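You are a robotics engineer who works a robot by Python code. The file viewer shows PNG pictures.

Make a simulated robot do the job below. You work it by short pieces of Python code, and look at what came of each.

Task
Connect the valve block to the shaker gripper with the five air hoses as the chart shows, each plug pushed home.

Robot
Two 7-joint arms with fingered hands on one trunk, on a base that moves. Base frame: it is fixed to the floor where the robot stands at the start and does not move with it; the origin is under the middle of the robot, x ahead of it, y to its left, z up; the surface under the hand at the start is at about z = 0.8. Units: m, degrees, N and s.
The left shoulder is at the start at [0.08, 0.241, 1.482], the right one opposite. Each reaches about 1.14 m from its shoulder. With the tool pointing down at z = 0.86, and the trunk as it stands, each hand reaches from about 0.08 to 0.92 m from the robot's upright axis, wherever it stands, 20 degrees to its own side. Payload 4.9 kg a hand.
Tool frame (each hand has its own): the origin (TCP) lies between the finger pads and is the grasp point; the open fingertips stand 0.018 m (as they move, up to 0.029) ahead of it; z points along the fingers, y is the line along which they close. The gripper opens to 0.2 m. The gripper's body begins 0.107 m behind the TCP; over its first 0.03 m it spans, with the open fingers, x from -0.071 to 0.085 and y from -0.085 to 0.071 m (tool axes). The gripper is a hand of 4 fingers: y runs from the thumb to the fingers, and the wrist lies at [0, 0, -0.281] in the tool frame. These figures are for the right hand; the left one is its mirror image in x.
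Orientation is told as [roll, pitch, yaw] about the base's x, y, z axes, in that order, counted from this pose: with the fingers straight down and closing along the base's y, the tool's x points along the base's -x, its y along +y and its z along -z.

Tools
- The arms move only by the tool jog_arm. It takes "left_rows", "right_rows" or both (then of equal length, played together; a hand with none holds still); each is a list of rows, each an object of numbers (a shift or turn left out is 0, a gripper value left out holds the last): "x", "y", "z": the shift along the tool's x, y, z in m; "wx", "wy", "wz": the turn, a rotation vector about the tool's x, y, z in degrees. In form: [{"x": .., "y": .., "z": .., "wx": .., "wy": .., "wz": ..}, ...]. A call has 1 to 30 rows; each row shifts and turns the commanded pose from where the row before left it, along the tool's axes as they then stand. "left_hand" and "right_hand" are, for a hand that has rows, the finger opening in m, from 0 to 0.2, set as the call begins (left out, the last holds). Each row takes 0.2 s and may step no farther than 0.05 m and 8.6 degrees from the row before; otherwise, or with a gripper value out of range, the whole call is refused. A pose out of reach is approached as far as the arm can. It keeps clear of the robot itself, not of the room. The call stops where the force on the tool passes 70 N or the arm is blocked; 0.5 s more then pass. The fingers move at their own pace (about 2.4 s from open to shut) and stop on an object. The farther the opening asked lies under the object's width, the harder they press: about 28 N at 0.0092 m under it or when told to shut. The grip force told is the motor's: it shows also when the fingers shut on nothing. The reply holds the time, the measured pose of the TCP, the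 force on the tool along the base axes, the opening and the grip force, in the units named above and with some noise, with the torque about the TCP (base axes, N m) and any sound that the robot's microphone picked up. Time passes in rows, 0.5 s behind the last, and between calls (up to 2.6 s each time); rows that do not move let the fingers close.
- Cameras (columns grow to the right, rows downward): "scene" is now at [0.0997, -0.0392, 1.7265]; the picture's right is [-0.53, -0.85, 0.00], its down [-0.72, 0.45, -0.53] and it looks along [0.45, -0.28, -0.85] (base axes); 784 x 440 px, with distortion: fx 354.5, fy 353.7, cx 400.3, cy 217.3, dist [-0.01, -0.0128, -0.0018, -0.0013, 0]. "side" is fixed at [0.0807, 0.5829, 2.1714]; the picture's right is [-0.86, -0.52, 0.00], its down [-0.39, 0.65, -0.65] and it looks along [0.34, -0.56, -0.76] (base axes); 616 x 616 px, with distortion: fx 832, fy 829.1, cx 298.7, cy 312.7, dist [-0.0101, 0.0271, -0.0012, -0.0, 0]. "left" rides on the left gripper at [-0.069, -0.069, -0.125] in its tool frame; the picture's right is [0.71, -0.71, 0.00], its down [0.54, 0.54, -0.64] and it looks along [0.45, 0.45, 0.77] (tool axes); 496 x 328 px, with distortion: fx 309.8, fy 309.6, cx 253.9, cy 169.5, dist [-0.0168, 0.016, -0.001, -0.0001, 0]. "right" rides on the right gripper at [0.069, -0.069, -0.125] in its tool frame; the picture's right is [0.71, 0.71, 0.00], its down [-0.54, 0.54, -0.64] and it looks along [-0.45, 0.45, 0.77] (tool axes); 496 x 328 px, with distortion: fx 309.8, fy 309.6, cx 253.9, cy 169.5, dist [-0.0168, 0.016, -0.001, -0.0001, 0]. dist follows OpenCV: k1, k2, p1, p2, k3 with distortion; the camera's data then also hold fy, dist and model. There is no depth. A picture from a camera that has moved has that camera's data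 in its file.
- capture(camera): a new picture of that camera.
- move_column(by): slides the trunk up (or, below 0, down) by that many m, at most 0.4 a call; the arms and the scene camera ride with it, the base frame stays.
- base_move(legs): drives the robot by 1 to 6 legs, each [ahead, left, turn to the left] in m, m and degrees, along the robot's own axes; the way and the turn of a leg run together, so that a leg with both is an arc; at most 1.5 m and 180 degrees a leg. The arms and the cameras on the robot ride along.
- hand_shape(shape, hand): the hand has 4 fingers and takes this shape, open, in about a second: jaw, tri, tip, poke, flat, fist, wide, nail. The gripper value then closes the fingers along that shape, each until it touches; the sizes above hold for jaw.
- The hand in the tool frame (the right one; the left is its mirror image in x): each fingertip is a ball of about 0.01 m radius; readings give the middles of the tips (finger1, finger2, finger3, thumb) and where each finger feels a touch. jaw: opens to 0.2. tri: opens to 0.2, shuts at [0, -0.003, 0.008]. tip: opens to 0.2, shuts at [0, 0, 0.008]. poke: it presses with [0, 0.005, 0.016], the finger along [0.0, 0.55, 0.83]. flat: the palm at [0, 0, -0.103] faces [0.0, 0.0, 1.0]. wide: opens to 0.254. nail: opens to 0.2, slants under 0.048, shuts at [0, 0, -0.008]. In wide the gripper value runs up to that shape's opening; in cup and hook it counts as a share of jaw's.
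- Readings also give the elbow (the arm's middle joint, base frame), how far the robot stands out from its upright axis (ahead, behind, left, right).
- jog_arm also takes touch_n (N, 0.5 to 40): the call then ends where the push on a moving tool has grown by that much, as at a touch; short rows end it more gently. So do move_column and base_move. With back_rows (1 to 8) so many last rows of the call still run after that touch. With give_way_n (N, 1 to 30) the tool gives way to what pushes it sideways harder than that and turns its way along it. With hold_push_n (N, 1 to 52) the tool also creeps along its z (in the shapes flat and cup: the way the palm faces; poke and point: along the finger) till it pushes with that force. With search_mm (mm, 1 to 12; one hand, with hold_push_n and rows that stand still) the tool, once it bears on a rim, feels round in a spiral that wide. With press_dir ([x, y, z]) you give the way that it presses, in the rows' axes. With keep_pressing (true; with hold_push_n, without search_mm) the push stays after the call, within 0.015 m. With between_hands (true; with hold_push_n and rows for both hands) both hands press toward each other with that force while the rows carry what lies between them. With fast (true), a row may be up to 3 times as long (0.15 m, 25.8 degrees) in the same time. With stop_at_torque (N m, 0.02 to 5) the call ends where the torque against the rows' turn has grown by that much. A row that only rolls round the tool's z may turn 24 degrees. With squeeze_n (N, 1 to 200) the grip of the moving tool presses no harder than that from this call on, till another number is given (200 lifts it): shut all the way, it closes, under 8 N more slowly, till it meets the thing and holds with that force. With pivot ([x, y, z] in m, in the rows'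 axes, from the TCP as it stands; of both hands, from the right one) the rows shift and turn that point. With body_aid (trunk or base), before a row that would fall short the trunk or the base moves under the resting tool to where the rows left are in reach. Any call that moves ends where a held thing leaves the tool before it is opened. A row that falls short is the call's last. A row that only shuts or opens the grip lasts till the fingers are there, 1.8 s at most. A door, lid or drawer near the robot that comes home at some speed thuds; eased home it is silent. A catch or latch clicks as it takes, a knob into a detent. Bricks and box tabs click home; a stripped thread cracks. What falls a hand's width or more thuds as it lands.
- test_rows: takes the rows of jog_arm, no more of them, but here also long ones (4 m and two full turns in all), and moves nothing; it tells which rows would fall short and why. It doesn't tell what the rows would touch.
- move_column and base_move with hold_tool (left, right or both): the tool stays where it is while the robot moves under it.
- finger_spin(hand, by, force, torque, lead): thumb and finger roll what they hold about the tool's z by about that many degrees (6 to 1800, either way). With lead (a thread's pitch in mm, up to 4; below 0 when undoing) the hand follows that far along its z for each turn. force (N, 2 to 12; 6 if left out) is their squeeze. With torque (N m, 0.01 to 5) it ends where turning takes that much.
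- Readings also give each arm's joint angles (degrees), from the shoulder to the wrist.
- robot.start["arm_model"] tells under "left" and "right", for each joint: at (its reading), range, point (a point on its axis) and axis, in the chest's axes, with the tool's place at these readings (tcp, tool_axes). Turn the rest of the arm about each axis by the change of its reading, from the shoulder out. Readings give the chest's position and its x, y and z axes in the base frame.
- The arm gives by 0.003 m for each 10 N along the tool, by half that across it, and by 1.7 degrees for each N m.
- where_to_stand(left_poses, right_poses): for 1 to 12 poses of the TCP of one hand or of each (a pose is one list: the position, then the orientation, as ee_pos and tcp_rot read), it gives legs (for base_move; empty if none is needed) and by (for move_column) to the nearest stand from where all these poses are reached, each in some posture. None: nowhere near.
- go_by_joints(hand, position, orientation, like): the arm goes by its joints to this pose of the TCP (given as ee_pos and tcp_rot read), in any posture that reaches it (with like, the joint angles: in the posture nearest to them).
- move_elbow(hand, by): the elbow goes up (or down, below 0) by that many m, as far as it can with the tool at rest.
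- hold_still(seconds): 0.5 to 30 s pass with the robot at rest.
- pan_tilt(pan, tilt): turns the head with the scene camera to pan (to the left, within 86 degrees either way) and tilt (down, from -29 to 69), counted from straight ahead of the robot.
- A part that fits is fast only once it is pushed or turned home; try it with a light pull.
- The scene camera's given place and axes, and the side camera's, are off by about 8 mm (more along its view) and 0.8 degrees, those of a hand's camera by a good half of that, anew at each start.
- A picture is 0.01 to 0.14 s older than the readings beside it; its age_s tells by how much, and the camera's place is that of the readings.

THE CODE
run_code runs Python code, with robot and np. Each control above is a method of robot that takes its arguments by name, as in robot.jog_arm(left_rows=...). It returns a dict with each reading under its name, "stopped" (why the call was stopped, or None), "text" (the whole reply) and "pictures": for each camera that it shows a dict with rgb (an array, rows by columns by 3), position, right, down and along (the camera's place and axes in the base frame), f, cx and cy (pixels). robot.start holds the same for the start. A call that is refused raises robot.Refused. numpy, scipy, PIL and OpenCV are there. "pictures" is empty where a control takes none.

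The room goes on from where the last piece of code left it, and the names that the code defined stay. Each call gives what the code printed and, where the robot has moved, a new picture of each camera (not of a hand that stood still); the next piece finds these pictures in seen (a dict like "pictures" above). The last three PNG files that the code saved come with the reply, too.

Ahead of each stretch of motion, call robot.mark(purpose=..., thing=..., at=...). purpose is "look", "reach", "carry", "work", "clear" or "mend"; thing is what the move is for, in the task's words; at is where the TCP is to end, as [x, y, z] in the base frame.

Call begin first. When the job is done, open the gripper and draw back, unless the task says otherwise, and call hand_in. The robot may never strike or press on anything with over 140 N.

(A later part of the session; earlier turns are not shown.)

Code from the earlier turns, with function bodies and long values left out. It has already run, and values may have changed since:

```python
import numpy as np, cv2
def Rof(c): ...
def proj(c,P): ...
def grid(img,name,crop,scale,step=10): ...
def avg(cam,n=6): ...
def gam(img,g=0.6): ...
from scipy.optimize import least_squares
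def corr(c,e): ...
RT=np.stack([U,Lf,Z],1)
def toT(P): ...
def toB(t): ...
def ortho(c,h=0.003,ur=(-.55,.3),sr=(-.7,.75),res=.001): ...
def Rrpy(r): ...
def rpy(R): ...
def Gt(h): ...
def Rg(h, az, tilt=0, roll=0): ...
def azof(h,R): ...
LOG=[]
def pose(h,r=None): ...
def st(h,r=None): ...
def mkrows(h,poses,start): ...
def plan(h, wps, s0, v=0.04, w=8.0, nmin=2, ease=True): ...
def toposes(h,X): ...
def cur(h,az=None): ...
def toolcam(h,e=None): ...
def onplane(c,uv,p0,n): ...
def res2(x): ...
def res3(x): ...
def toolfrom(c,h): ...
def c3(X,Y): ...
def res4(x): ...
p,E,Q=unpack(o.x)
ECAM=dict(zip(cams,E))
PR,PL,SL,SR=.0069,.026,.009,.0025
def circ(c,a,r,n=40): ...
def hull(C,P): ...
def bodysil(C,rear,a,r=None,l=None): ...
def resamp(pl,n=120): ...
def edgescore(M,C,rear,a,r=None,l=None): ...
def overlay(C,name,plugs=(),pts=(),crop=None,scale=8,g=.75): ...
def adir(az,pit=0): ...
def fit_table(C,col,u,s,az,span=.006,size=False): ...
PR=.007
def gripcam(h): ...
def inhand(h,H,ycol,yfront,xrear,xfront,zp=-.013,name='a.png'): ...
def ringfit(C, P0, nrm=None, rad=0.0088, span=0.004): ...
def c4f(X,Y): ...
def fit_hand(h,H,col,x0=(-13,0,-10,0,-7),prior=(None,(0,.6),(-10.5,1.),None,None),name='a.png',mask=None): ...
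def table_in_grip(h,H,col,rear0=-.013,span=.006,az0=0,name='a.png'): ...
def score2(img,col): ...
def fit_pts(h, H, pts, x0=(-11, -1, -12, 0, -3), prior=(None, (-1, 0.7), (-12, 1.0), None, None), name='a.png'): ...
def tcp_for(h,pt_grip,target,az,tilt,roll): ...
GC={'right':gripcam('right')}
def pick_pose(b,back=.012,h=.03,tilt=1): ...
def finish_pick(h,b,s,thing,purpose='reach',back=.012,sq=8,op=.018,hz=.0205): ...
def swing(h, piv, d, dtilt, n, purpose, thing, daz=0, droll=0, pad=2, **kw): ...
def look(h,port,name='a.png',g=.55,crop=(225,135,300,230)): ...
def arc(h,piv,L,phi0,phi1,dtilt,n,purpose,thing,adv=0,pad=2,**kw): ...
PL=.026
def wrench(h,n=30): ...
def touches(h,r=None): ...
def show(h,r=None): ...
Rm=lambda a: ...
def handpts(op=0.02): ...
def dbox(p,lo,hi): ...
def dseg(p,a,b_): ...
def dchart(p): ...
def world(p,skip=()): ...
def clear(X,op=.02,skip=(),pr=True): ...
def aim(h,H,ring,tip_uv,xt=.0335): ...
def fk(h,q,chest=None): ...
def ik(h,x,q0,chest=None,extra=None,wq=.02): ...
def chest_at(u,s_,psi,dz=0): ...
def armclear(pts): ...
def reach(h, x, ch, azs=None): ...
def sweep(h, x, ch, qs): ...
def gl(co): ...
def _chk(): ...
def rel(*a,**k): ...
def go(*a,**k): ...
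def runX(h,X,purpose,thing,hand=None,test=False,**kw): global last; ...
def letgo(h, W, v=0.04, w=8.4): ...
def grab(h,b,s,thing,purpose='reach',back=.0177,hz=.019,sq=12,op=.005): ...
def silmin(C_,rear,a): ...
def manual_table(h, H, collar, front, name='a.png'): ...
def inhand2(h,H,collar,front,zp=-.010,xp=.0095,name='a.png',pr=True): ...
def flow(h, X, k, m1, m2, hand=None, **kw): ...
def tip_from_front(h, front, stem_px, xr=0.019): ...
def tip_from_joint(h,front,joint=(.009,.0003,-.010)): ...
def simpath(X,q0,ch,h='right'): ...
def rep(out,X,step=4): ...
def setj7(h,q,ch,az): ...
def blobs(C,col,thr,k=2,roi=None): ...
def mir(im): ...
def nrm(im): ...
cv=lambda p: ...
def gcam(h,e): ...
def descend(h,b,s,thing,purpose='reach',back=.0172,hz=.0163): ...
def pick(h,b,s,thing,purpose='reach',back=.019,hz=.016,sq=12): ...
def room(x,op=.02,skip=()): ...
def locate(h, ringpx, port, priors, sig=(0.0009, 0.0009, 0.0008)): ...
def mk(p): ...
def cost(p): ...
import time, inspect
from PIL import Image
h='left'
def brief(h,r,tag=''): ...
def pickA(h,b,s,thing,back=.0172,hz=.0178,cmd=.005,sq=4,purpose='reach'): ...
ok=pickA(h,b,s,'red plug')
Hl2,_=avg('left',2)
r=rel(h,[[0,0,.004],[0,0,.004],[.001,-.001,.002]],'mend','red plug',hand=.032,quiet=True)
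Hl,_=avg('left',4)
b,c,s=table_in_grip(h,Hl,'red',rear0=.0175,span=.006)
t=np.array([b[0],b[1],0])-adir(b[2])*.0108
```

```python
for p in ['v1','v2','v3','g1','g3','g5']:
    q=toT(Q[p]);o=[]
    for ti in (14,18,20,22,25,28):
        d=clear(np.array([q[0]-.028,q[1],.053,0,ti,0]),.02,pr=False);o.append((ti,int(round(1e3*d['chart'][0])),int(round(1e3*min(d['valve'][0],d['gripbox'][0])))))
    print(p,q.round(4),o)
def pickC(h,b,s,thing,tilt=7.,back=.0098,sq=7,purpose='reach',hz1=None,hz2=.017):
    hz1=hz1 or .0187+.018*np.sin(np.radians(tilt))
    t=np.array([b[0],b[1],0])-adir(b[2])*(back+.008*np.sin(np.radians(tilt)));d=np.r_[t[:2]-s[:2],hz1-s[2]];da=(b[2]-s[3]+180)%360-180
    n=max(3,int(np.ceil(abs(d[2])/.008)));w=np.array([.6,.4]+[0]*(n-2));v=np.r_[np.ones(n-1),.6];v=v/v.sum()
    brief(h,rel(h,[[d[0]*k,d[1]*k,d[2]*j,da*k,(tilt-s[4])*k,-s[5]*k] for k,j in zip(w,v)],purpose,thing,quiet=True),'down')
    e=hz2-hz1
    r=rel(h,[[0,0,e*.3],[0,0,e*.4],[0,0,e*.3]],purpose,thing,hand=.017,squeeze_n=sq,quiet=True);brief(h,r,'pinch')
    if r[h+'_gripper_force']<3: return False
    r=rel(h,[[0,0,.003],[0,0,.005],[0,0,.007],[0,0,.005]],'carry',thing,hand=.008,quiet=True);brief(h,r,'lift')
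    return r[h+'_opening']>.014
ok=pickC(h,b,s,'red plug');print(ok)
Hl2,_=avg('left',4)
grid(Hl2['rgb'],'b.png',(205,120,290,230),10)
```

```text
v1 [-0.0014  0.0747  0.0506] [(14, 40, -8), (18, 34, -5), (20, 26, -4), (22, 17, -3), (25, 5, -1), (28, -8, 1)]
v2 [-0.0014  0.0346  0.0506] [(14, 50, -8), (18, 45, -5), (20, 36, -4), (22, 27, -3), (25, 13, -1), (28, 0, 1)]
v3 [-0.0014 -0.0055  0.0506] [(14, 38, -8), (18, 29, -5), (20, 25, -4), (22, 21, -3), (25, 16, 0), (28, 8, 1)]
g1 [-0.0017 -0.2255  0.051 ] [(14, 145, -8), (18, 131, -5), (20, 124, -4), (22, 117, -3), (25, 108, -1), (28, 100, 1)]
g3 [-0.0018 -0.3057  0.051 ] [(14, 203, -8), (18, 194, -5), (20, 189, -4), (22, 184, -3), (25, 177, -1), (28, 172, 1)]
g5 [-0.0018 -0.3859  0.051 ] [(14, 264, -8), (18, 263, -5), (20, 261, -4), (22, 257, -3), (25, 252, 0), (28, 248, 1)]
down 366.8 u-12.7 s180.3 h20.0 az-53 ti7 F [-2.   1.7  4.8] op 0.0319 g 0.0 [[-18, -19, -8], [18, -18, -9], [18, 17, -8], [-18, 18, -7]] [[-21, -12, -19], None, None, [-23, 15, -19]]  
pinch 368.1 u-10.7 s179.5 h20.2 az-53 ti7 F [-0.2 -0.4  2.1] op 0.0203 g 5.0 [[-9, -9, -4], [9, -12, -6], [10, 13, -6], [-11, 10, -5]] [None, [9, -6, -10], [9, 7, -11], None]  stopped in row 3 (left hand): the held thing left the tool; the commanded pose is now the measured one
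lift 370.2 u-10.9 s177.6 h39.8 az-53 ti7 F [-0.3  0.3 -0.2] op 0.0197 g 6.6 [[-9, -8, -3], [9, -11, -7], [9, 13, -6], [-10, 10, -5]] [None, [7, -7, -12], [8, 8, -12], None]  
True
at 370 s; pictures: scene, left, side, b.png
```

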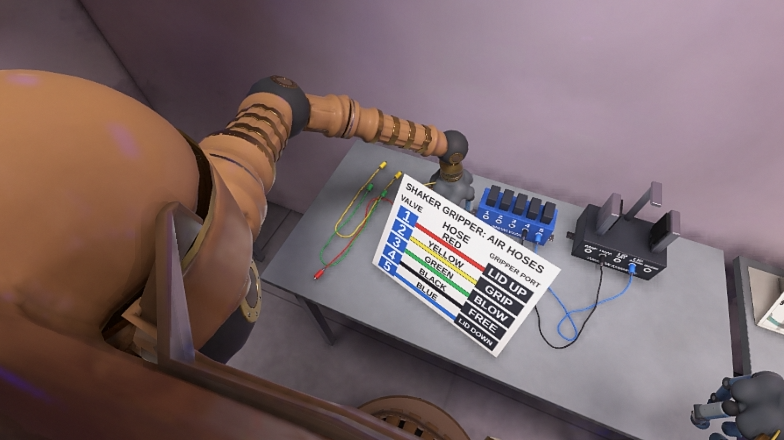

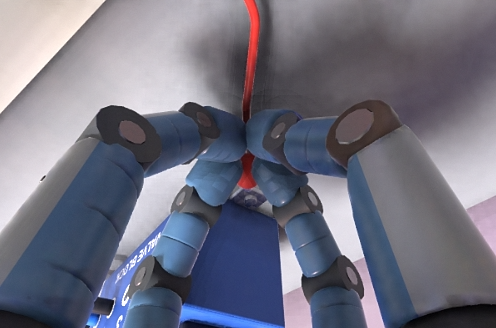

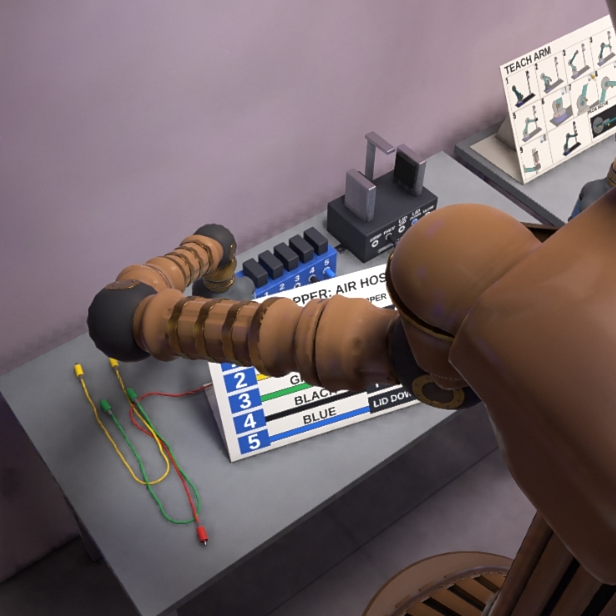

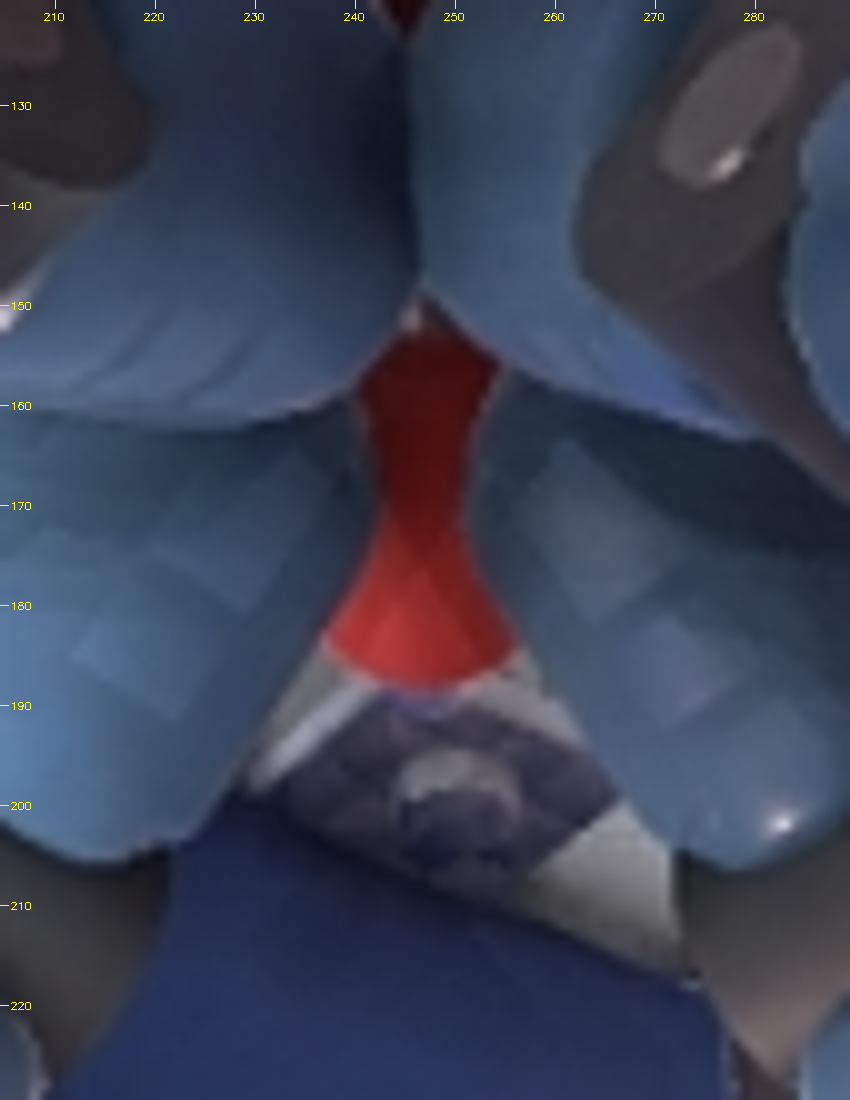

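```python
def inhandC(h,front,joint,zax=-.0115,stem=None,pitch0=-7.,sp=3.):
    # front: top of the front rim (px), joint: top of the collar's foot (px), zax: the axis' depth at the front pads
    c=GC[h]
    def geo(x):
        a=adir(x[3],x[4]);rear=np.array(x[:3])/1e3;return rear,a
    def f(x):
        rear,a=geo(x);f1=proj(c,circ(rear+a*(PL-.0004),a,PR-.0002));j1=proj(c,circ(rear,a,.0044))
        zf=rear[2]+a[2]/a[0]*(.009-rear[0])
        o=[(f1[:,1].max()-front[1])/.4,(proj(c,rear+a*PL)[0][0]-front[0])/.3,(j1[:,1].max()-joint[1])/.6,(proj(c,rear)[0][0]-joint[0])/.8,(zf-zax)/.0008,(x[4]-pitch0)/sp]
        if stem is not None: o.append((proj(c,circ(rear+a*(PL+SL),a,SR))[:,1].max()-stem)/.5)
        return o
    o=least_squares(f,[3,0,-11,0,-7]);rear,a=geo(o.x);tip=rear+a*(PL+SL)
    print('rear',(rear*1e3).round(1),'yaw %.1f pitch %.1f'%tuple(o.x[3:]),'tip',(tip*1e3).round(1),'px',proj(c,tip)[0].round(1),'res',np.round(o.fun,1));return tip,o.x[3],o.x[4]
tip,yw,pt=inhandC(h,(246.6,188.7),(246.5,152.8),-.012,191.3)
s0=st(h);print(s0)
q=toT(Q['v1'])
def tippos(x,tip): return x[:3]+Rm(x[3:])@tip
pre=np.array(tcp_for(h,tip,q+[-.007,0,.0012],-yw,14,0));print(pre.round(4))
W=[[-.028,.172,.052,-62,7,0],[-.045,.135,.058,-62,6,0],[-.062,.095,.058,-50,8,0],[-.062,.077,.057,-15,10,0],list(pre)]
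for W in ([[-.030,.170,.050,-50,7,0],[-.050,.125,.057,-27,7,0],[-.056,.090,.057,-10,11,0],list(pre)],
          [[-.032,.165,.050,-52,7,0],[-.047,.125,.057,-28,7,0],[-.056,.095,.057,-14,11,0],list(pre)],):
    X=plan(h,W,s0,v=.018,w=6)
    print([round(room(x,.02)*1e3) for x in X]);print([tuple((tippos(x,tip)*1e3).round().astype(int).tolist()) for x in X])
```

```text
rear [ -0.2   0.8 -10.7] yaw -0.7 pitch -6.3 tip [ 34.5   0.3 -14.5] px [246.6 189.1] res [-2.3 -0.   1.1  0.   0.4  0.2  1.8]
[ -0.0109   0.1776   0.0398 -52.8192   6.9959   0.0842]
[-0.0454  0.0739  0.0576  0.7372 14.      0.    ]
[22, 29, 18, -3, -12, 4, 3, 2, 2, 4, 10, 11, 8]
[(6, 148, 33), (-4, 144, 39), (-12, 135, 43), (-15, 127, 45), (-16, 120, 46), (-17, 112, 47), (-18, 104, 47), (-19, 96, 48), (-20, 88, 49), (-19, 82, 50), (-15, 78, 51), (-11, 76, 51), (-8, 75, 52)]
[22, 30, 21, 2, -9, 0, 5, 2, 1, 5, 10, 11, 8]
[(5, 146, 32), (-6, 140, 38), (-13, 129, 43), (-14, 123, 45), (-14, 118, 46), (-14, 112, 47), (-16, 105, 47), (-19, 96, 48), (-20, 87, 49), (-18, 81, 50), (-14, 77, 51), (-11, 75, 52), (-8, 75, 52)]
at 370 s; pictures: none, as the robot has not moved
```

```python
from scipy.optimize import minimize
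def plugclear(x,tip,skip=()):
    p=np.array([tippos(x,tip),tippos(x,tip*np.array([.72,1,.93]))]);D=world(p,skip)
    return min(np.min(np.minimum(D['valve'],D['gripbox'])-np.array([.0025,.007])),.03)
def pathcost(W,s0,tip,hmax=.075):
    X=plan(h,W,s0,v=.008,w=3.5,ease=False)
    rm=np.array([room(x,.02) for x in X]);pc=np.array([plugclear(x,tip) for x in X])
    L=np.linalg.norm(np.diff(np.vstack([s0,X])[:,:3],axis=0),axis=1).sum();A_=np.abs(np.diff(np.r_[s0[3],X[:,3]])).sum()
    n=len(X);tail=np.clip((n-1-np.arange(n))/4,0,1)
    return np.sum(np.maximum(0,.014*tail+.007*(1-tail)-rm)**2)*1e6+np.sum(np.maximum(0,.008*tail-pc)**2)*1e6+L*60+A_*.05+np.sum(np.maximum(0,X[:,2]-hmax)**2)*1e6
def optpath(W0,s0,end,tip,sc=np.array([.01,.01,.01,8,3]),it=700,**k):
    W0=np.array(W0,float)[:,:5]
    mk=lambda z:[list(w)+[0] for w in W0+z.reshape(-1,5)*sc]+[list(end)]
    z0=np.zeros(W0.size)
    o=minimize(lambda z:pathcost(mk(z),s0,tip,**k)+.02*z@z,z0,method='Powell',options=dict(maxfev=it,xtol=.05,ftol=1e-3))
    return mk(o.x),o.fun
t0=time.time()
Wv,cst=optpath([[-.028,.150,.055,-52,4],[-.050,.120,.060,-27,4],[-.058,.095,.060,-14,9]],s0,pre,tip)
print(time.time()-t0,cst,np.round(Wv,3))
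X=plan(h,Wv,s0,v=.016,w=5.5)
print([round(room(x,.02)*1e3) for x in X]);print([tuple((tippos(x,tip)*1e3).round().astype(int).tolist()) for x in X])
print(runX(h,X,'carry','red plug',test=True))
```

```text
66.60192203521729 10.181770714424243 [[ -0.032   0.143   0.044 -43.45   -1.429   0.   ]
 [ -0.048   0.112   0.044 -22.965   3.437   0.   ]
 [ -0.047   0.094   0.049 -10.447  10.493   0.   ]
 [ -0.045   0.074   0.058   0.737  14.      0.   ]]
[16, 15, 17, 18, 16, 19, 18, 16, 14, 14, 11, 10, 9, 8]
[(8, 145, 29), (3, 136, 29), (-4, 125, 29), (-9, 115, 29), (-12, 109, 29), (-15, 105, 30), (-16, 101, 31), (-15, 97, 32), (-13, 93, 35), (-12, 90, 39), (-11, 85, 43), (-9, 80, 47), (-9, 77, 50), (-8, 75, 52)]
every row is in reach
left fingertips at the last pose, as now bent (base frame): [[0.687, -0.374, 0.851], [0.702, -0.383, 0.853], [0.711, -0.36, 0.853], [0.693, -0.356, 0.849]]
at 370 s; pictures: scene, side
```

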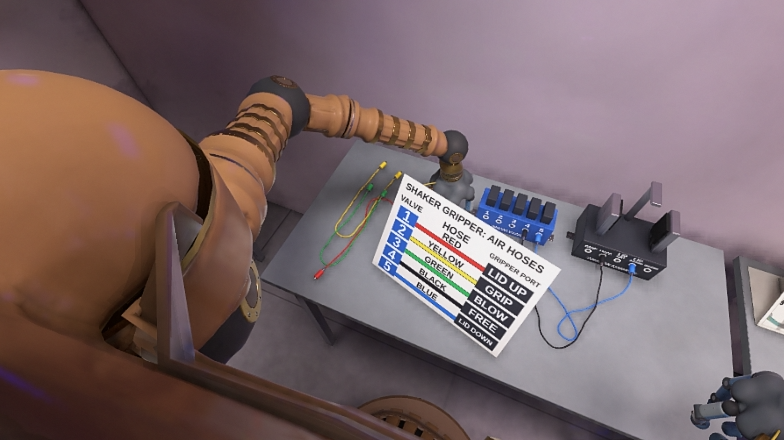

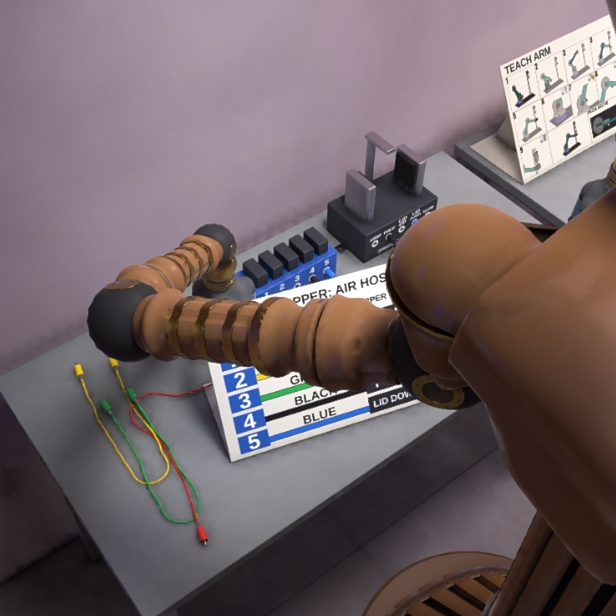

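```python
r=runX(h,X,'carry','red plug')
H,ring,P,R=look(h,'v1',crop=(210,150,285,240))
print(toT(ring))
```

```text
left T [-0.0468  0.0758  0.056   0.5454 14.1078 -0.1793] F(T) [-0.   0.6 -0.6]  M [ 0.01  0.03 -0.04] open 0.0197 grip 7.2
  j [37.1, 67.7, -113.8, 91.7, 50.2, -65.2, 34.6] elbow [-0.264  0.427  0.495] stopped None t 374.1 
  tips [[-9.3, -8.5, -3.2], [7.4, -12.4, -6.2], [9.1, 12.6, -5.6], [-10.0, 9.8, -5.3]]
  touch [None, [6.4, -5.4, -12.6], [8.1, 6.6, -12.6], None]
ring [-0.0014  0.0755  0.0491] r 9.21 px [243.9 195.1] score 0.094
[-0.0477  0.0765  0.056 ] [ 0.7095 14.1095 -0.0705]
[-0.0014  0.0755  0.0491]
at 374 s; pictures: scene, left, side, a.png
```

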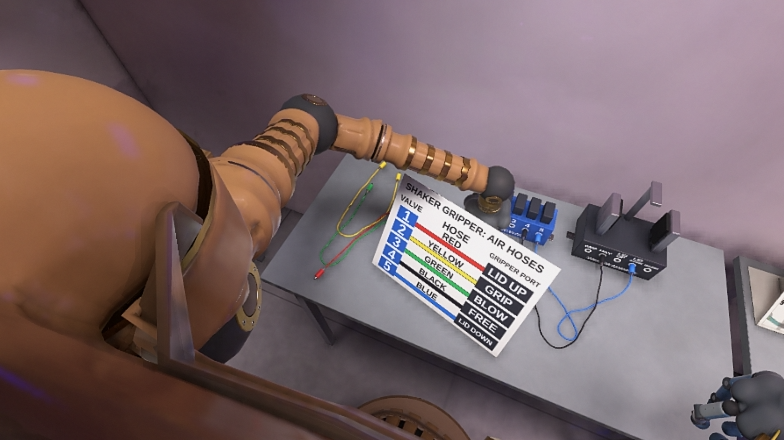

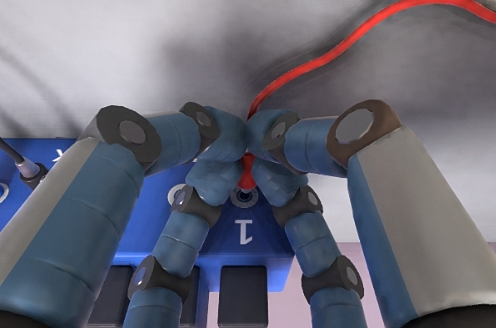

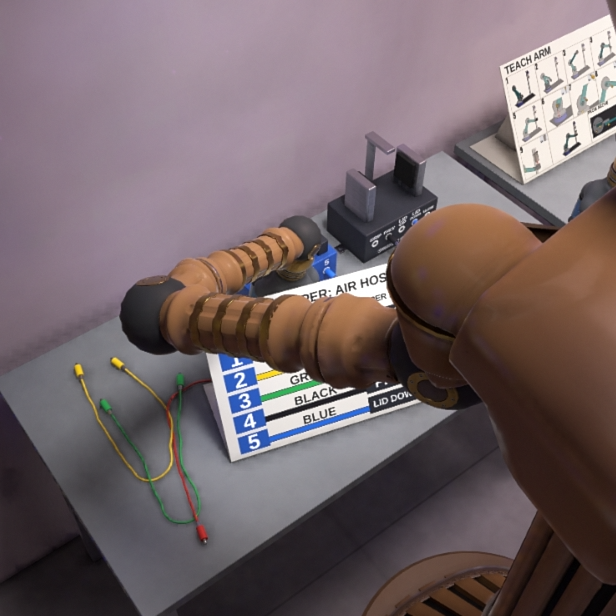

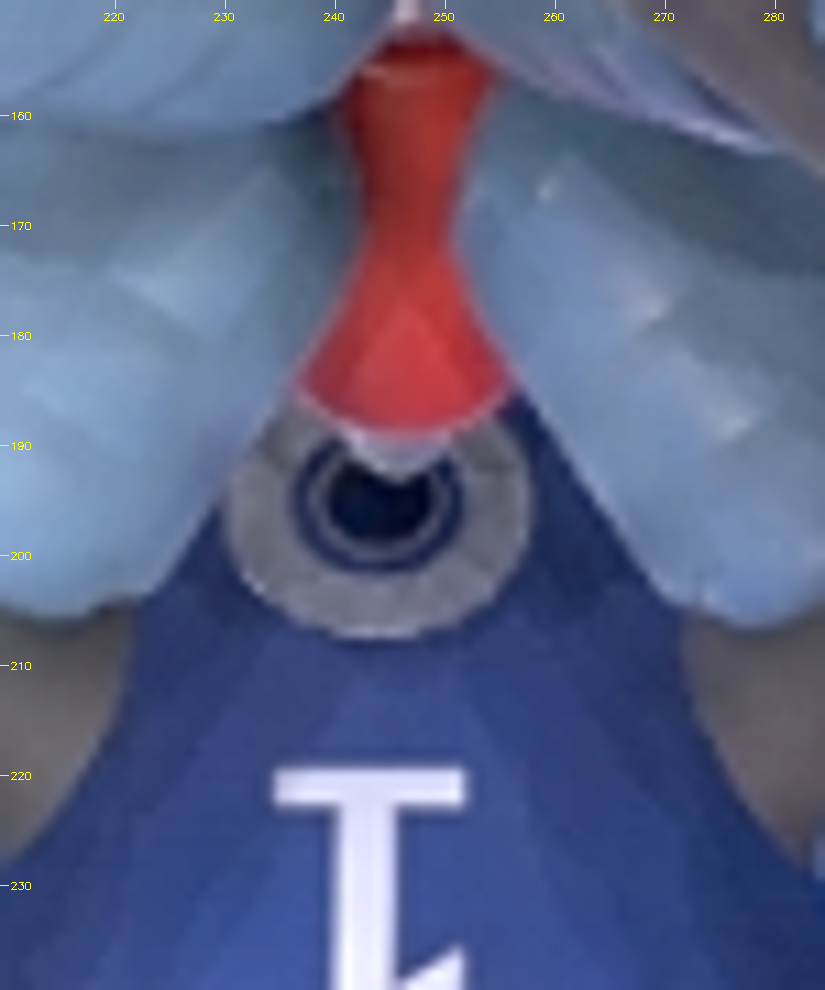

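```python
def peek(h,port,name='a.png',n=3,crop=(215,150,275,215)):
    H,_=avg(h,n);C=corr(H,ECAM[h]);g_=ringfit(C,Q[port],span=.004);P,R=toolfrom(H,h);print('tool',toT(P).round(4))
    im=H['rgb'];sub=im[crop[1]:crop[3],crop[0]:crop[2]];k=min(3,230/np.percentile(sub,99))
    grid(gam(np.clip(im*k,0,255).astype('u1'),.8),name,crop,14);return H
r=rel(h,[[.003,-.0011,0],[.003,0,0],[.002,0,0],[.0015,0,0],[0,0,0],[0,0,0]],'work','red plug into valve port 1',quiet=True);brief(h,r);print(r.get(h+'_mean force'))
H=peek(h,'v1')
```

```text
375.4 u-37.7 s74.2 h55.5 az1 ti14 F [-2.4 -0.2 -0.9] op 0.0197 g 6.5 [[-9, -8, -4], [7, -11, -5], [7, 12, -5], [-10, 10, -5]] [None, [5, -7, -11], [7, 8, -12], None]  
[-2.34, 0.88, -0.74]
ring [-0.0014  0.0747  0.0497] r 8.98 px [245.5 188.6] score 0.064
tool [-0.0388  0.0746  0.0561]
at 375 s; pictures: scene, left, side, a.png
```

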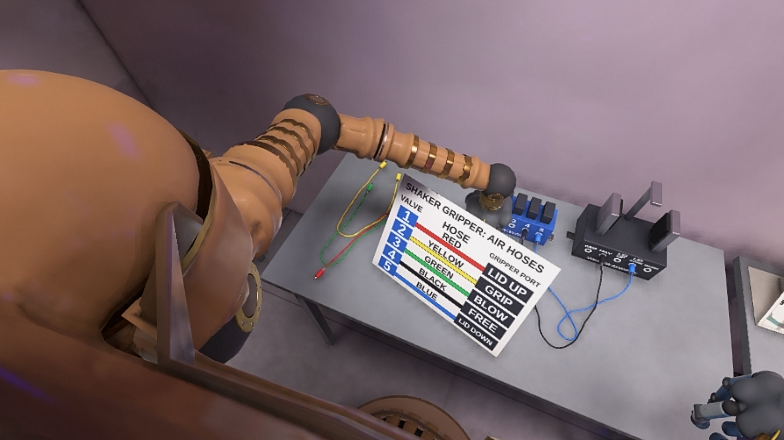

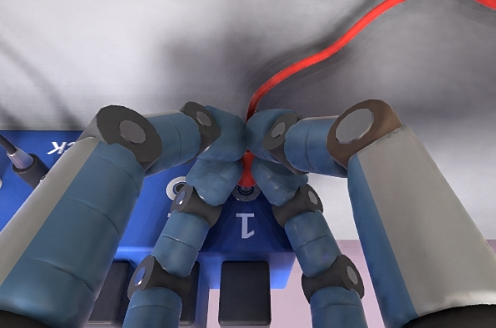

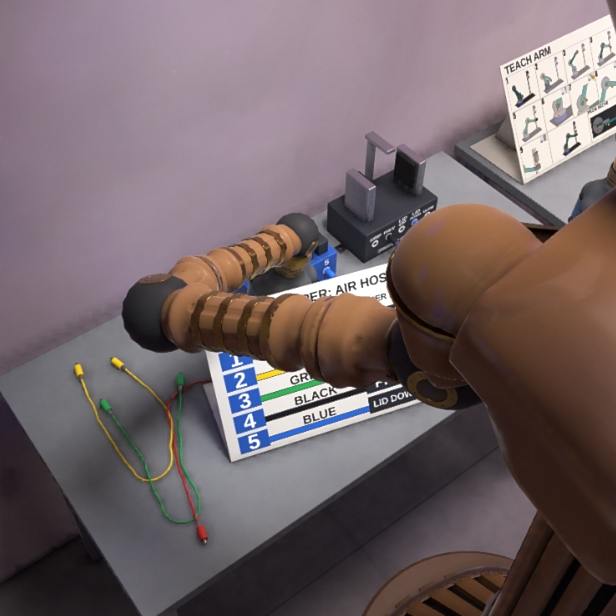

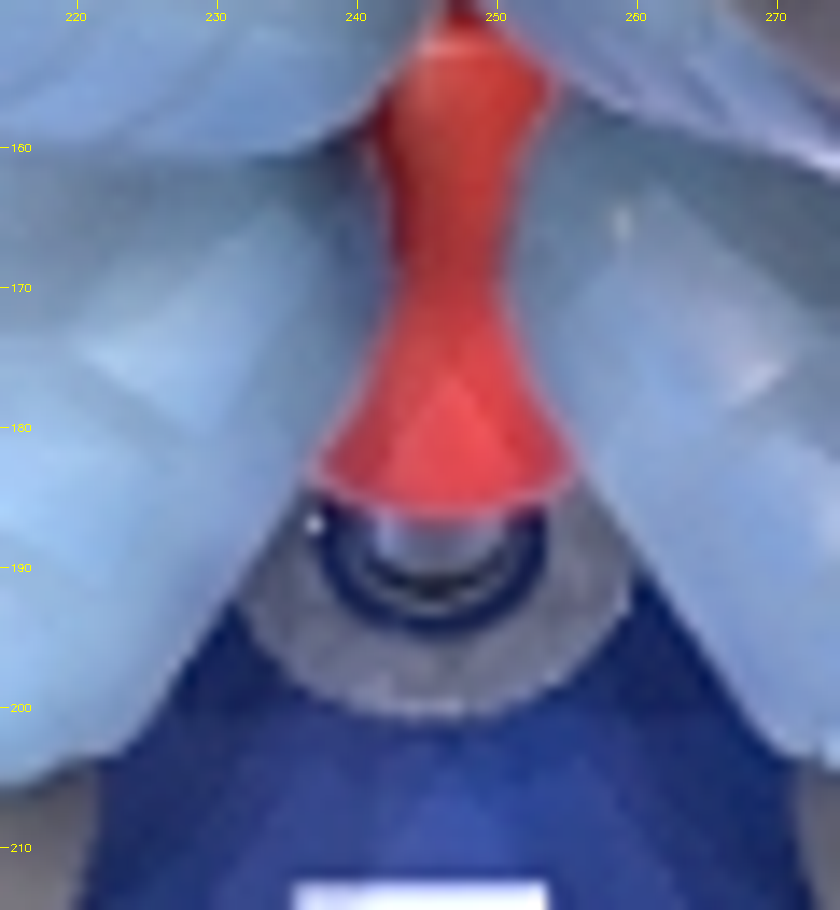

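```python
r=rel(h,[[0,-.0002,.001],[0,0,.001],[0,0,0],[0,0,0]],'work','red plug into valve port 1',quiet=True);brief(h,r);print(np.array(r.get(h+'_mean force'))@RT)
H=peek(h,'v1')
```

```text
376.3 u-39.4 s75.2 h59.5 az1 ti14 F [-2.2  0.4 -1.4] op 0.0201 g 7.0 [[-9, -8, -4], [7, -11, -5], [7, 12, -5], [-10, 10, -5]] [None, [5, -7, -13], [6, 8, -12], None]  
[-2.4792  0.5838 -1.03  ]
ring [-0.0014  0.0756  0.0501] r 8.59 px [244.9 185.7] score 0.057
tool [-0.038   0.0759  0.0581]
at 376 s; pictures: scene, side, a.png
```

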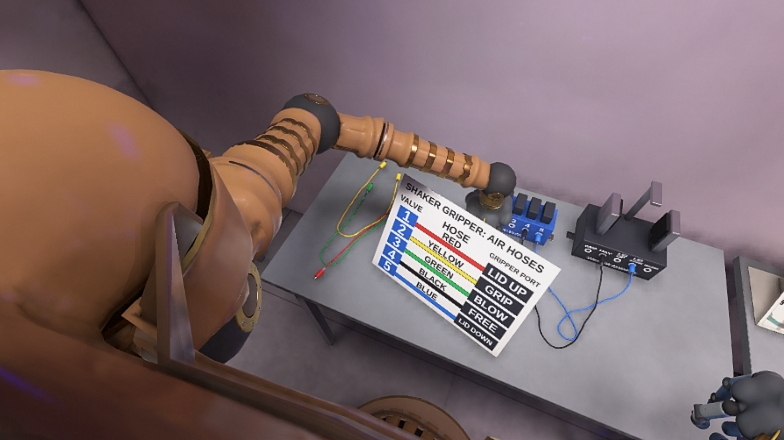

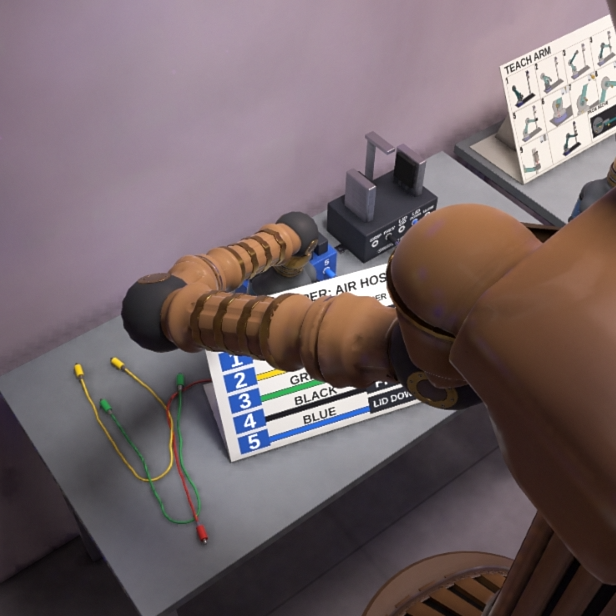

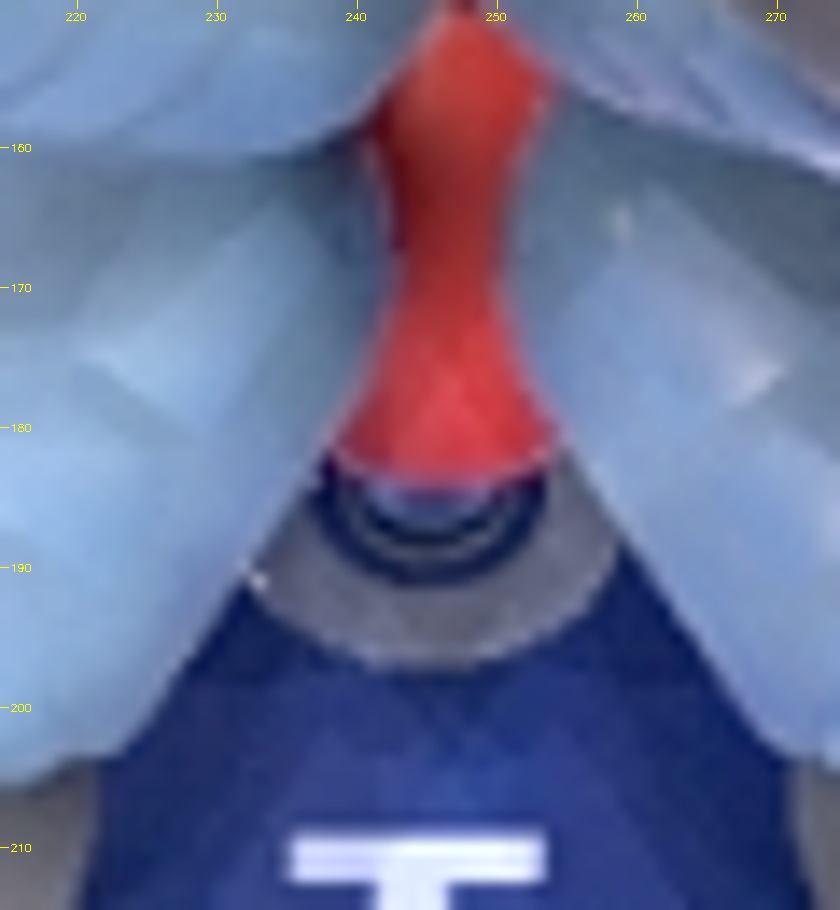

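```python
r=rel(h,[[-.001,0,0],[-.001,0,0],[0,0,0],[0,0,0]],'work','red plug into valve port 1',quiet=True);brief(h,r);print(np.array(r.get(h+'_mean force'))@RT)
H=peek(h,'v1')
```

```text
377.2 u-39.6 s75.8 h56.9 az1 ti14 F [ 0.4  0.5 -0.6] op 0.0201 g 7.2 [[-9, -8, -4], [8, -12, -6], [8, 13, -4], [-10, 10, -5]] [None, [7, -8, -12], [8, 8, -13], None]  
[ 0.4592 -0.1488 -0.8   ]
ring [-0.0014  0.0757  0.05  ] r 8.62 px [244.8 186.6] score 0.054
tool [-0.0401  0.0761  0.0586]
at 377 s; pictures: scene, side, a.png
```

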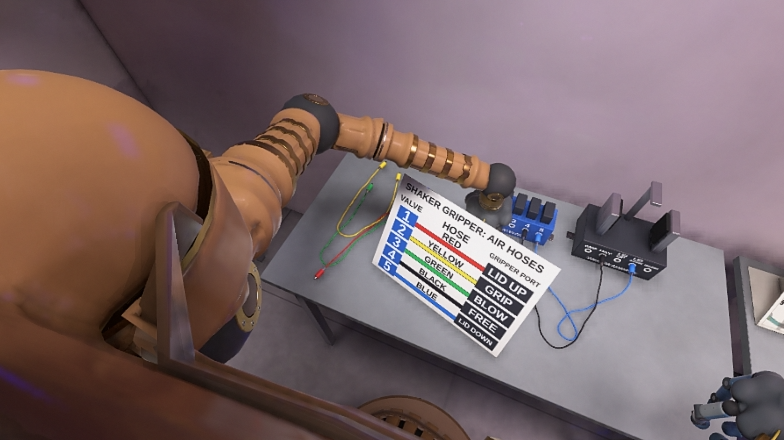

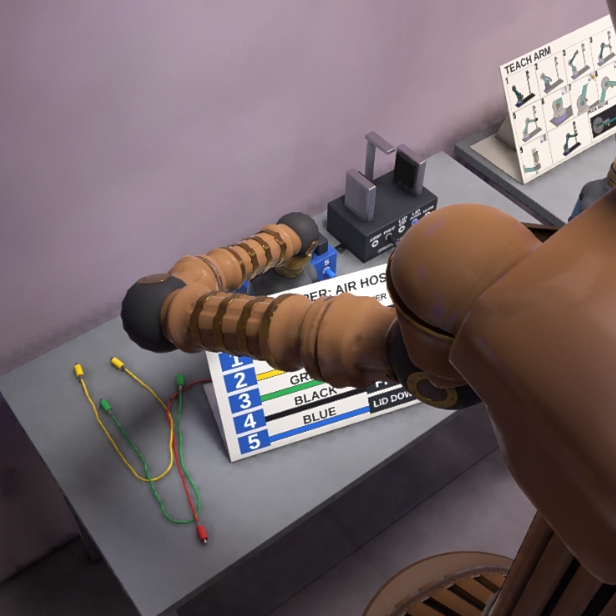

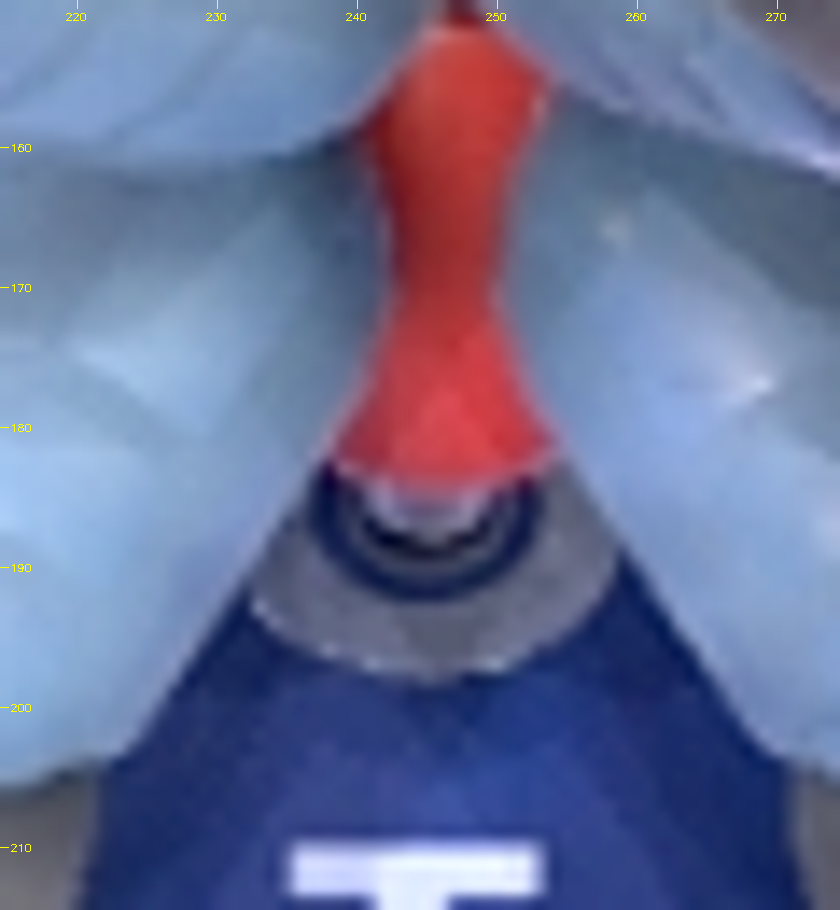

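```python
r=rel(h,[[0,0,.0009],[.0012,0,0],[.0012,0,0],[.0008,0,0],[0,0,0],[0,0,0]],'work','red plug into valve port 1',quiet=True);brief(h,r);print(np.array(r.get(h+'_mean force'))@RT)
H=peek(h,'v1')
```

```text
378.6 u-35.5 s75.5 h59.9 az1 ti14 F [-1.5  1.  -0.7] op 0.0201 g 7.1 [[-9, -8, -4], [7, -11, -6], [8, 14, -6], [-10, 10, -5]] [None, [7, -7, -13], [7, 9, -14], None]  
[-1.7711  0.4061 -0.89  ]
ring [-0.0014  0.0756  0.0504] r 7.96 px [246.  183.6] score 0.061
tool [-0.0372  0.0754  0.0594]
at 381 s; pictures: scene, side, a.png
```

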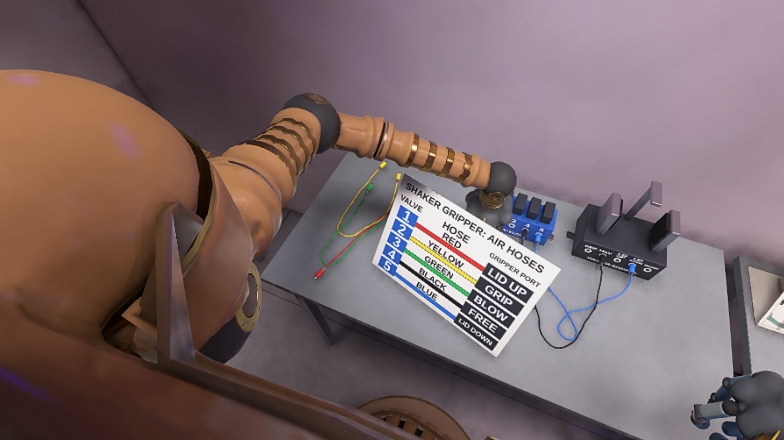

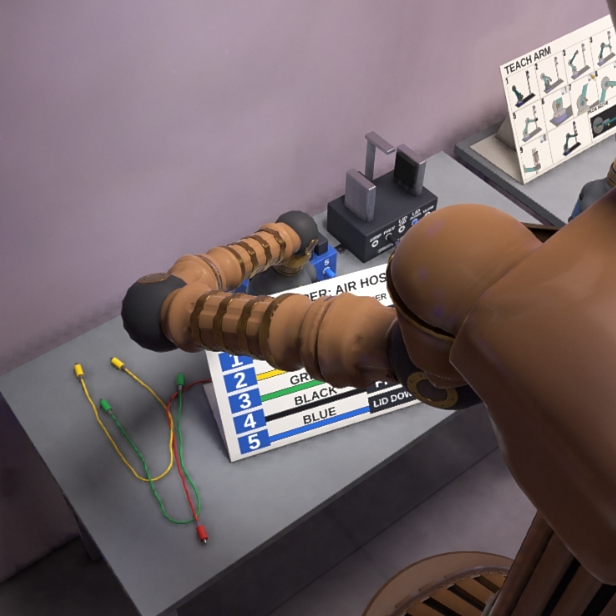

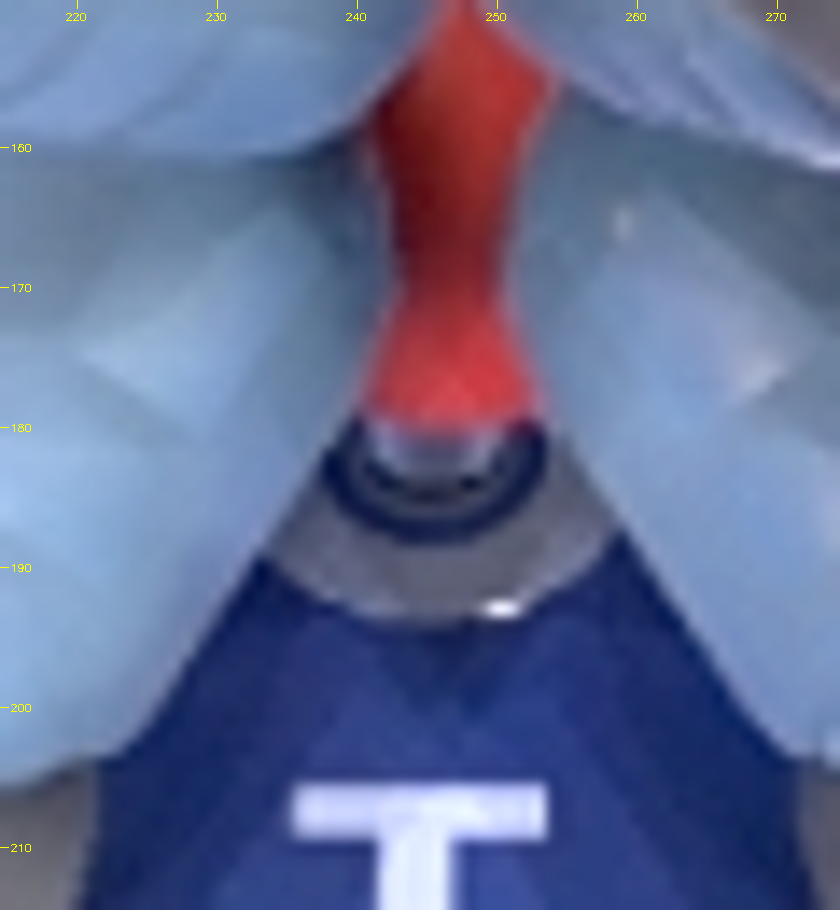

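```python
for i in range(176,len(LOG)):
    r=LOG[i];print(i,r['time_s'],st('left',r).round(3),list(r['pictures'].keys()))
```

```text
176 350.3 [-0.068  0.053  0.024  7.701  0.     0.424] []
177 351.9 [ -0.07    0.105   0.028 -14.     -0.     -0.283] []
178 353.0 [ -0.071   0.104   0.023 -23.7    -0.212   0.071] []
179 356.5 [ -0.023   0.235   0.022 -85.103   0.636   0.495] []
180 358.2 [ -0.025   0.195   0.035 -91.902  -0.495  -0.495] []
181 360.3 [ -0.02    0.189   0.044 -46.1    -0.     -0.141] []
182 361.3 [ -0.02    0.189   0.019 -51.      0.141   0.   ] []
183 362.3 [ -0.02    0.187   0.018 -51.      0.283   0.   ] []
184 363.5 [ -0.02    0.187   0.018 -51.      0.212  -0.071] []
185 364.4 [ -0.021   0.188   0.023 -50.9     0.212  -0.071] []
186 365.7 [ -0.019   0.187   0.033 -50.9     0.141   0.   ] []
187 366.8 [ -0.013   0.18    0.02  -52.802   6.784   0.012] []
188 368.1 [ -0.011   0.18    0.02  -52.828   7.066   0.156] []
189 370.2 [ -0.011   0.178   0.04  -52.819   6.996   0.084] []
190 374.1 [-0.047  0.076  0.056  0.545 14.108 -0.179] []
191 375.4 [-0.038  0.074  0.055  0.545 14.037 -0.109] []
192 376.3 [-0.039  0.075  0.06   0.545 14.037 -0.109] []
193 377.2 [-0.04   0.076  0.057  0.545 14.108 -0.179] []
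194 378.6 [-0.036  0.076  0.06   0.545 14.037 -0.109] []
at 381 s; pictures: none, as the robot has not moved
```

```python
cs,_=avg('side',10)
grid(cs['rgb'],'a.png',(185,335,265,470),8)
sc,_=avg('scene',8)
grid(sc['rgb'],'b.png',(355,160,425,280),9)
Cs=corr(cs,ECAM['side'])
for p in [(-.072,.282,.002),(-.072,.282,.008),(-.21,.325,.002),(-.113,.296,.27),(-.106,.206,.004)]:
    print(p,proj(Cs,toB(p))[0].round(1))
```

```text
(-0.072, 0.282, 0.002) [203.9 384.6]
(-0.072, 0.282, 0.008) [203.7 382.9]
(-0.21, 0.325, 0.002) [224.  442.1]
(-0.113, 0.296, 0.27) [197.2 314.1]
(-0.106, 0.206, 0.004) [244.3 376.8]
at 393 s; pictures: a.png, b.png
```

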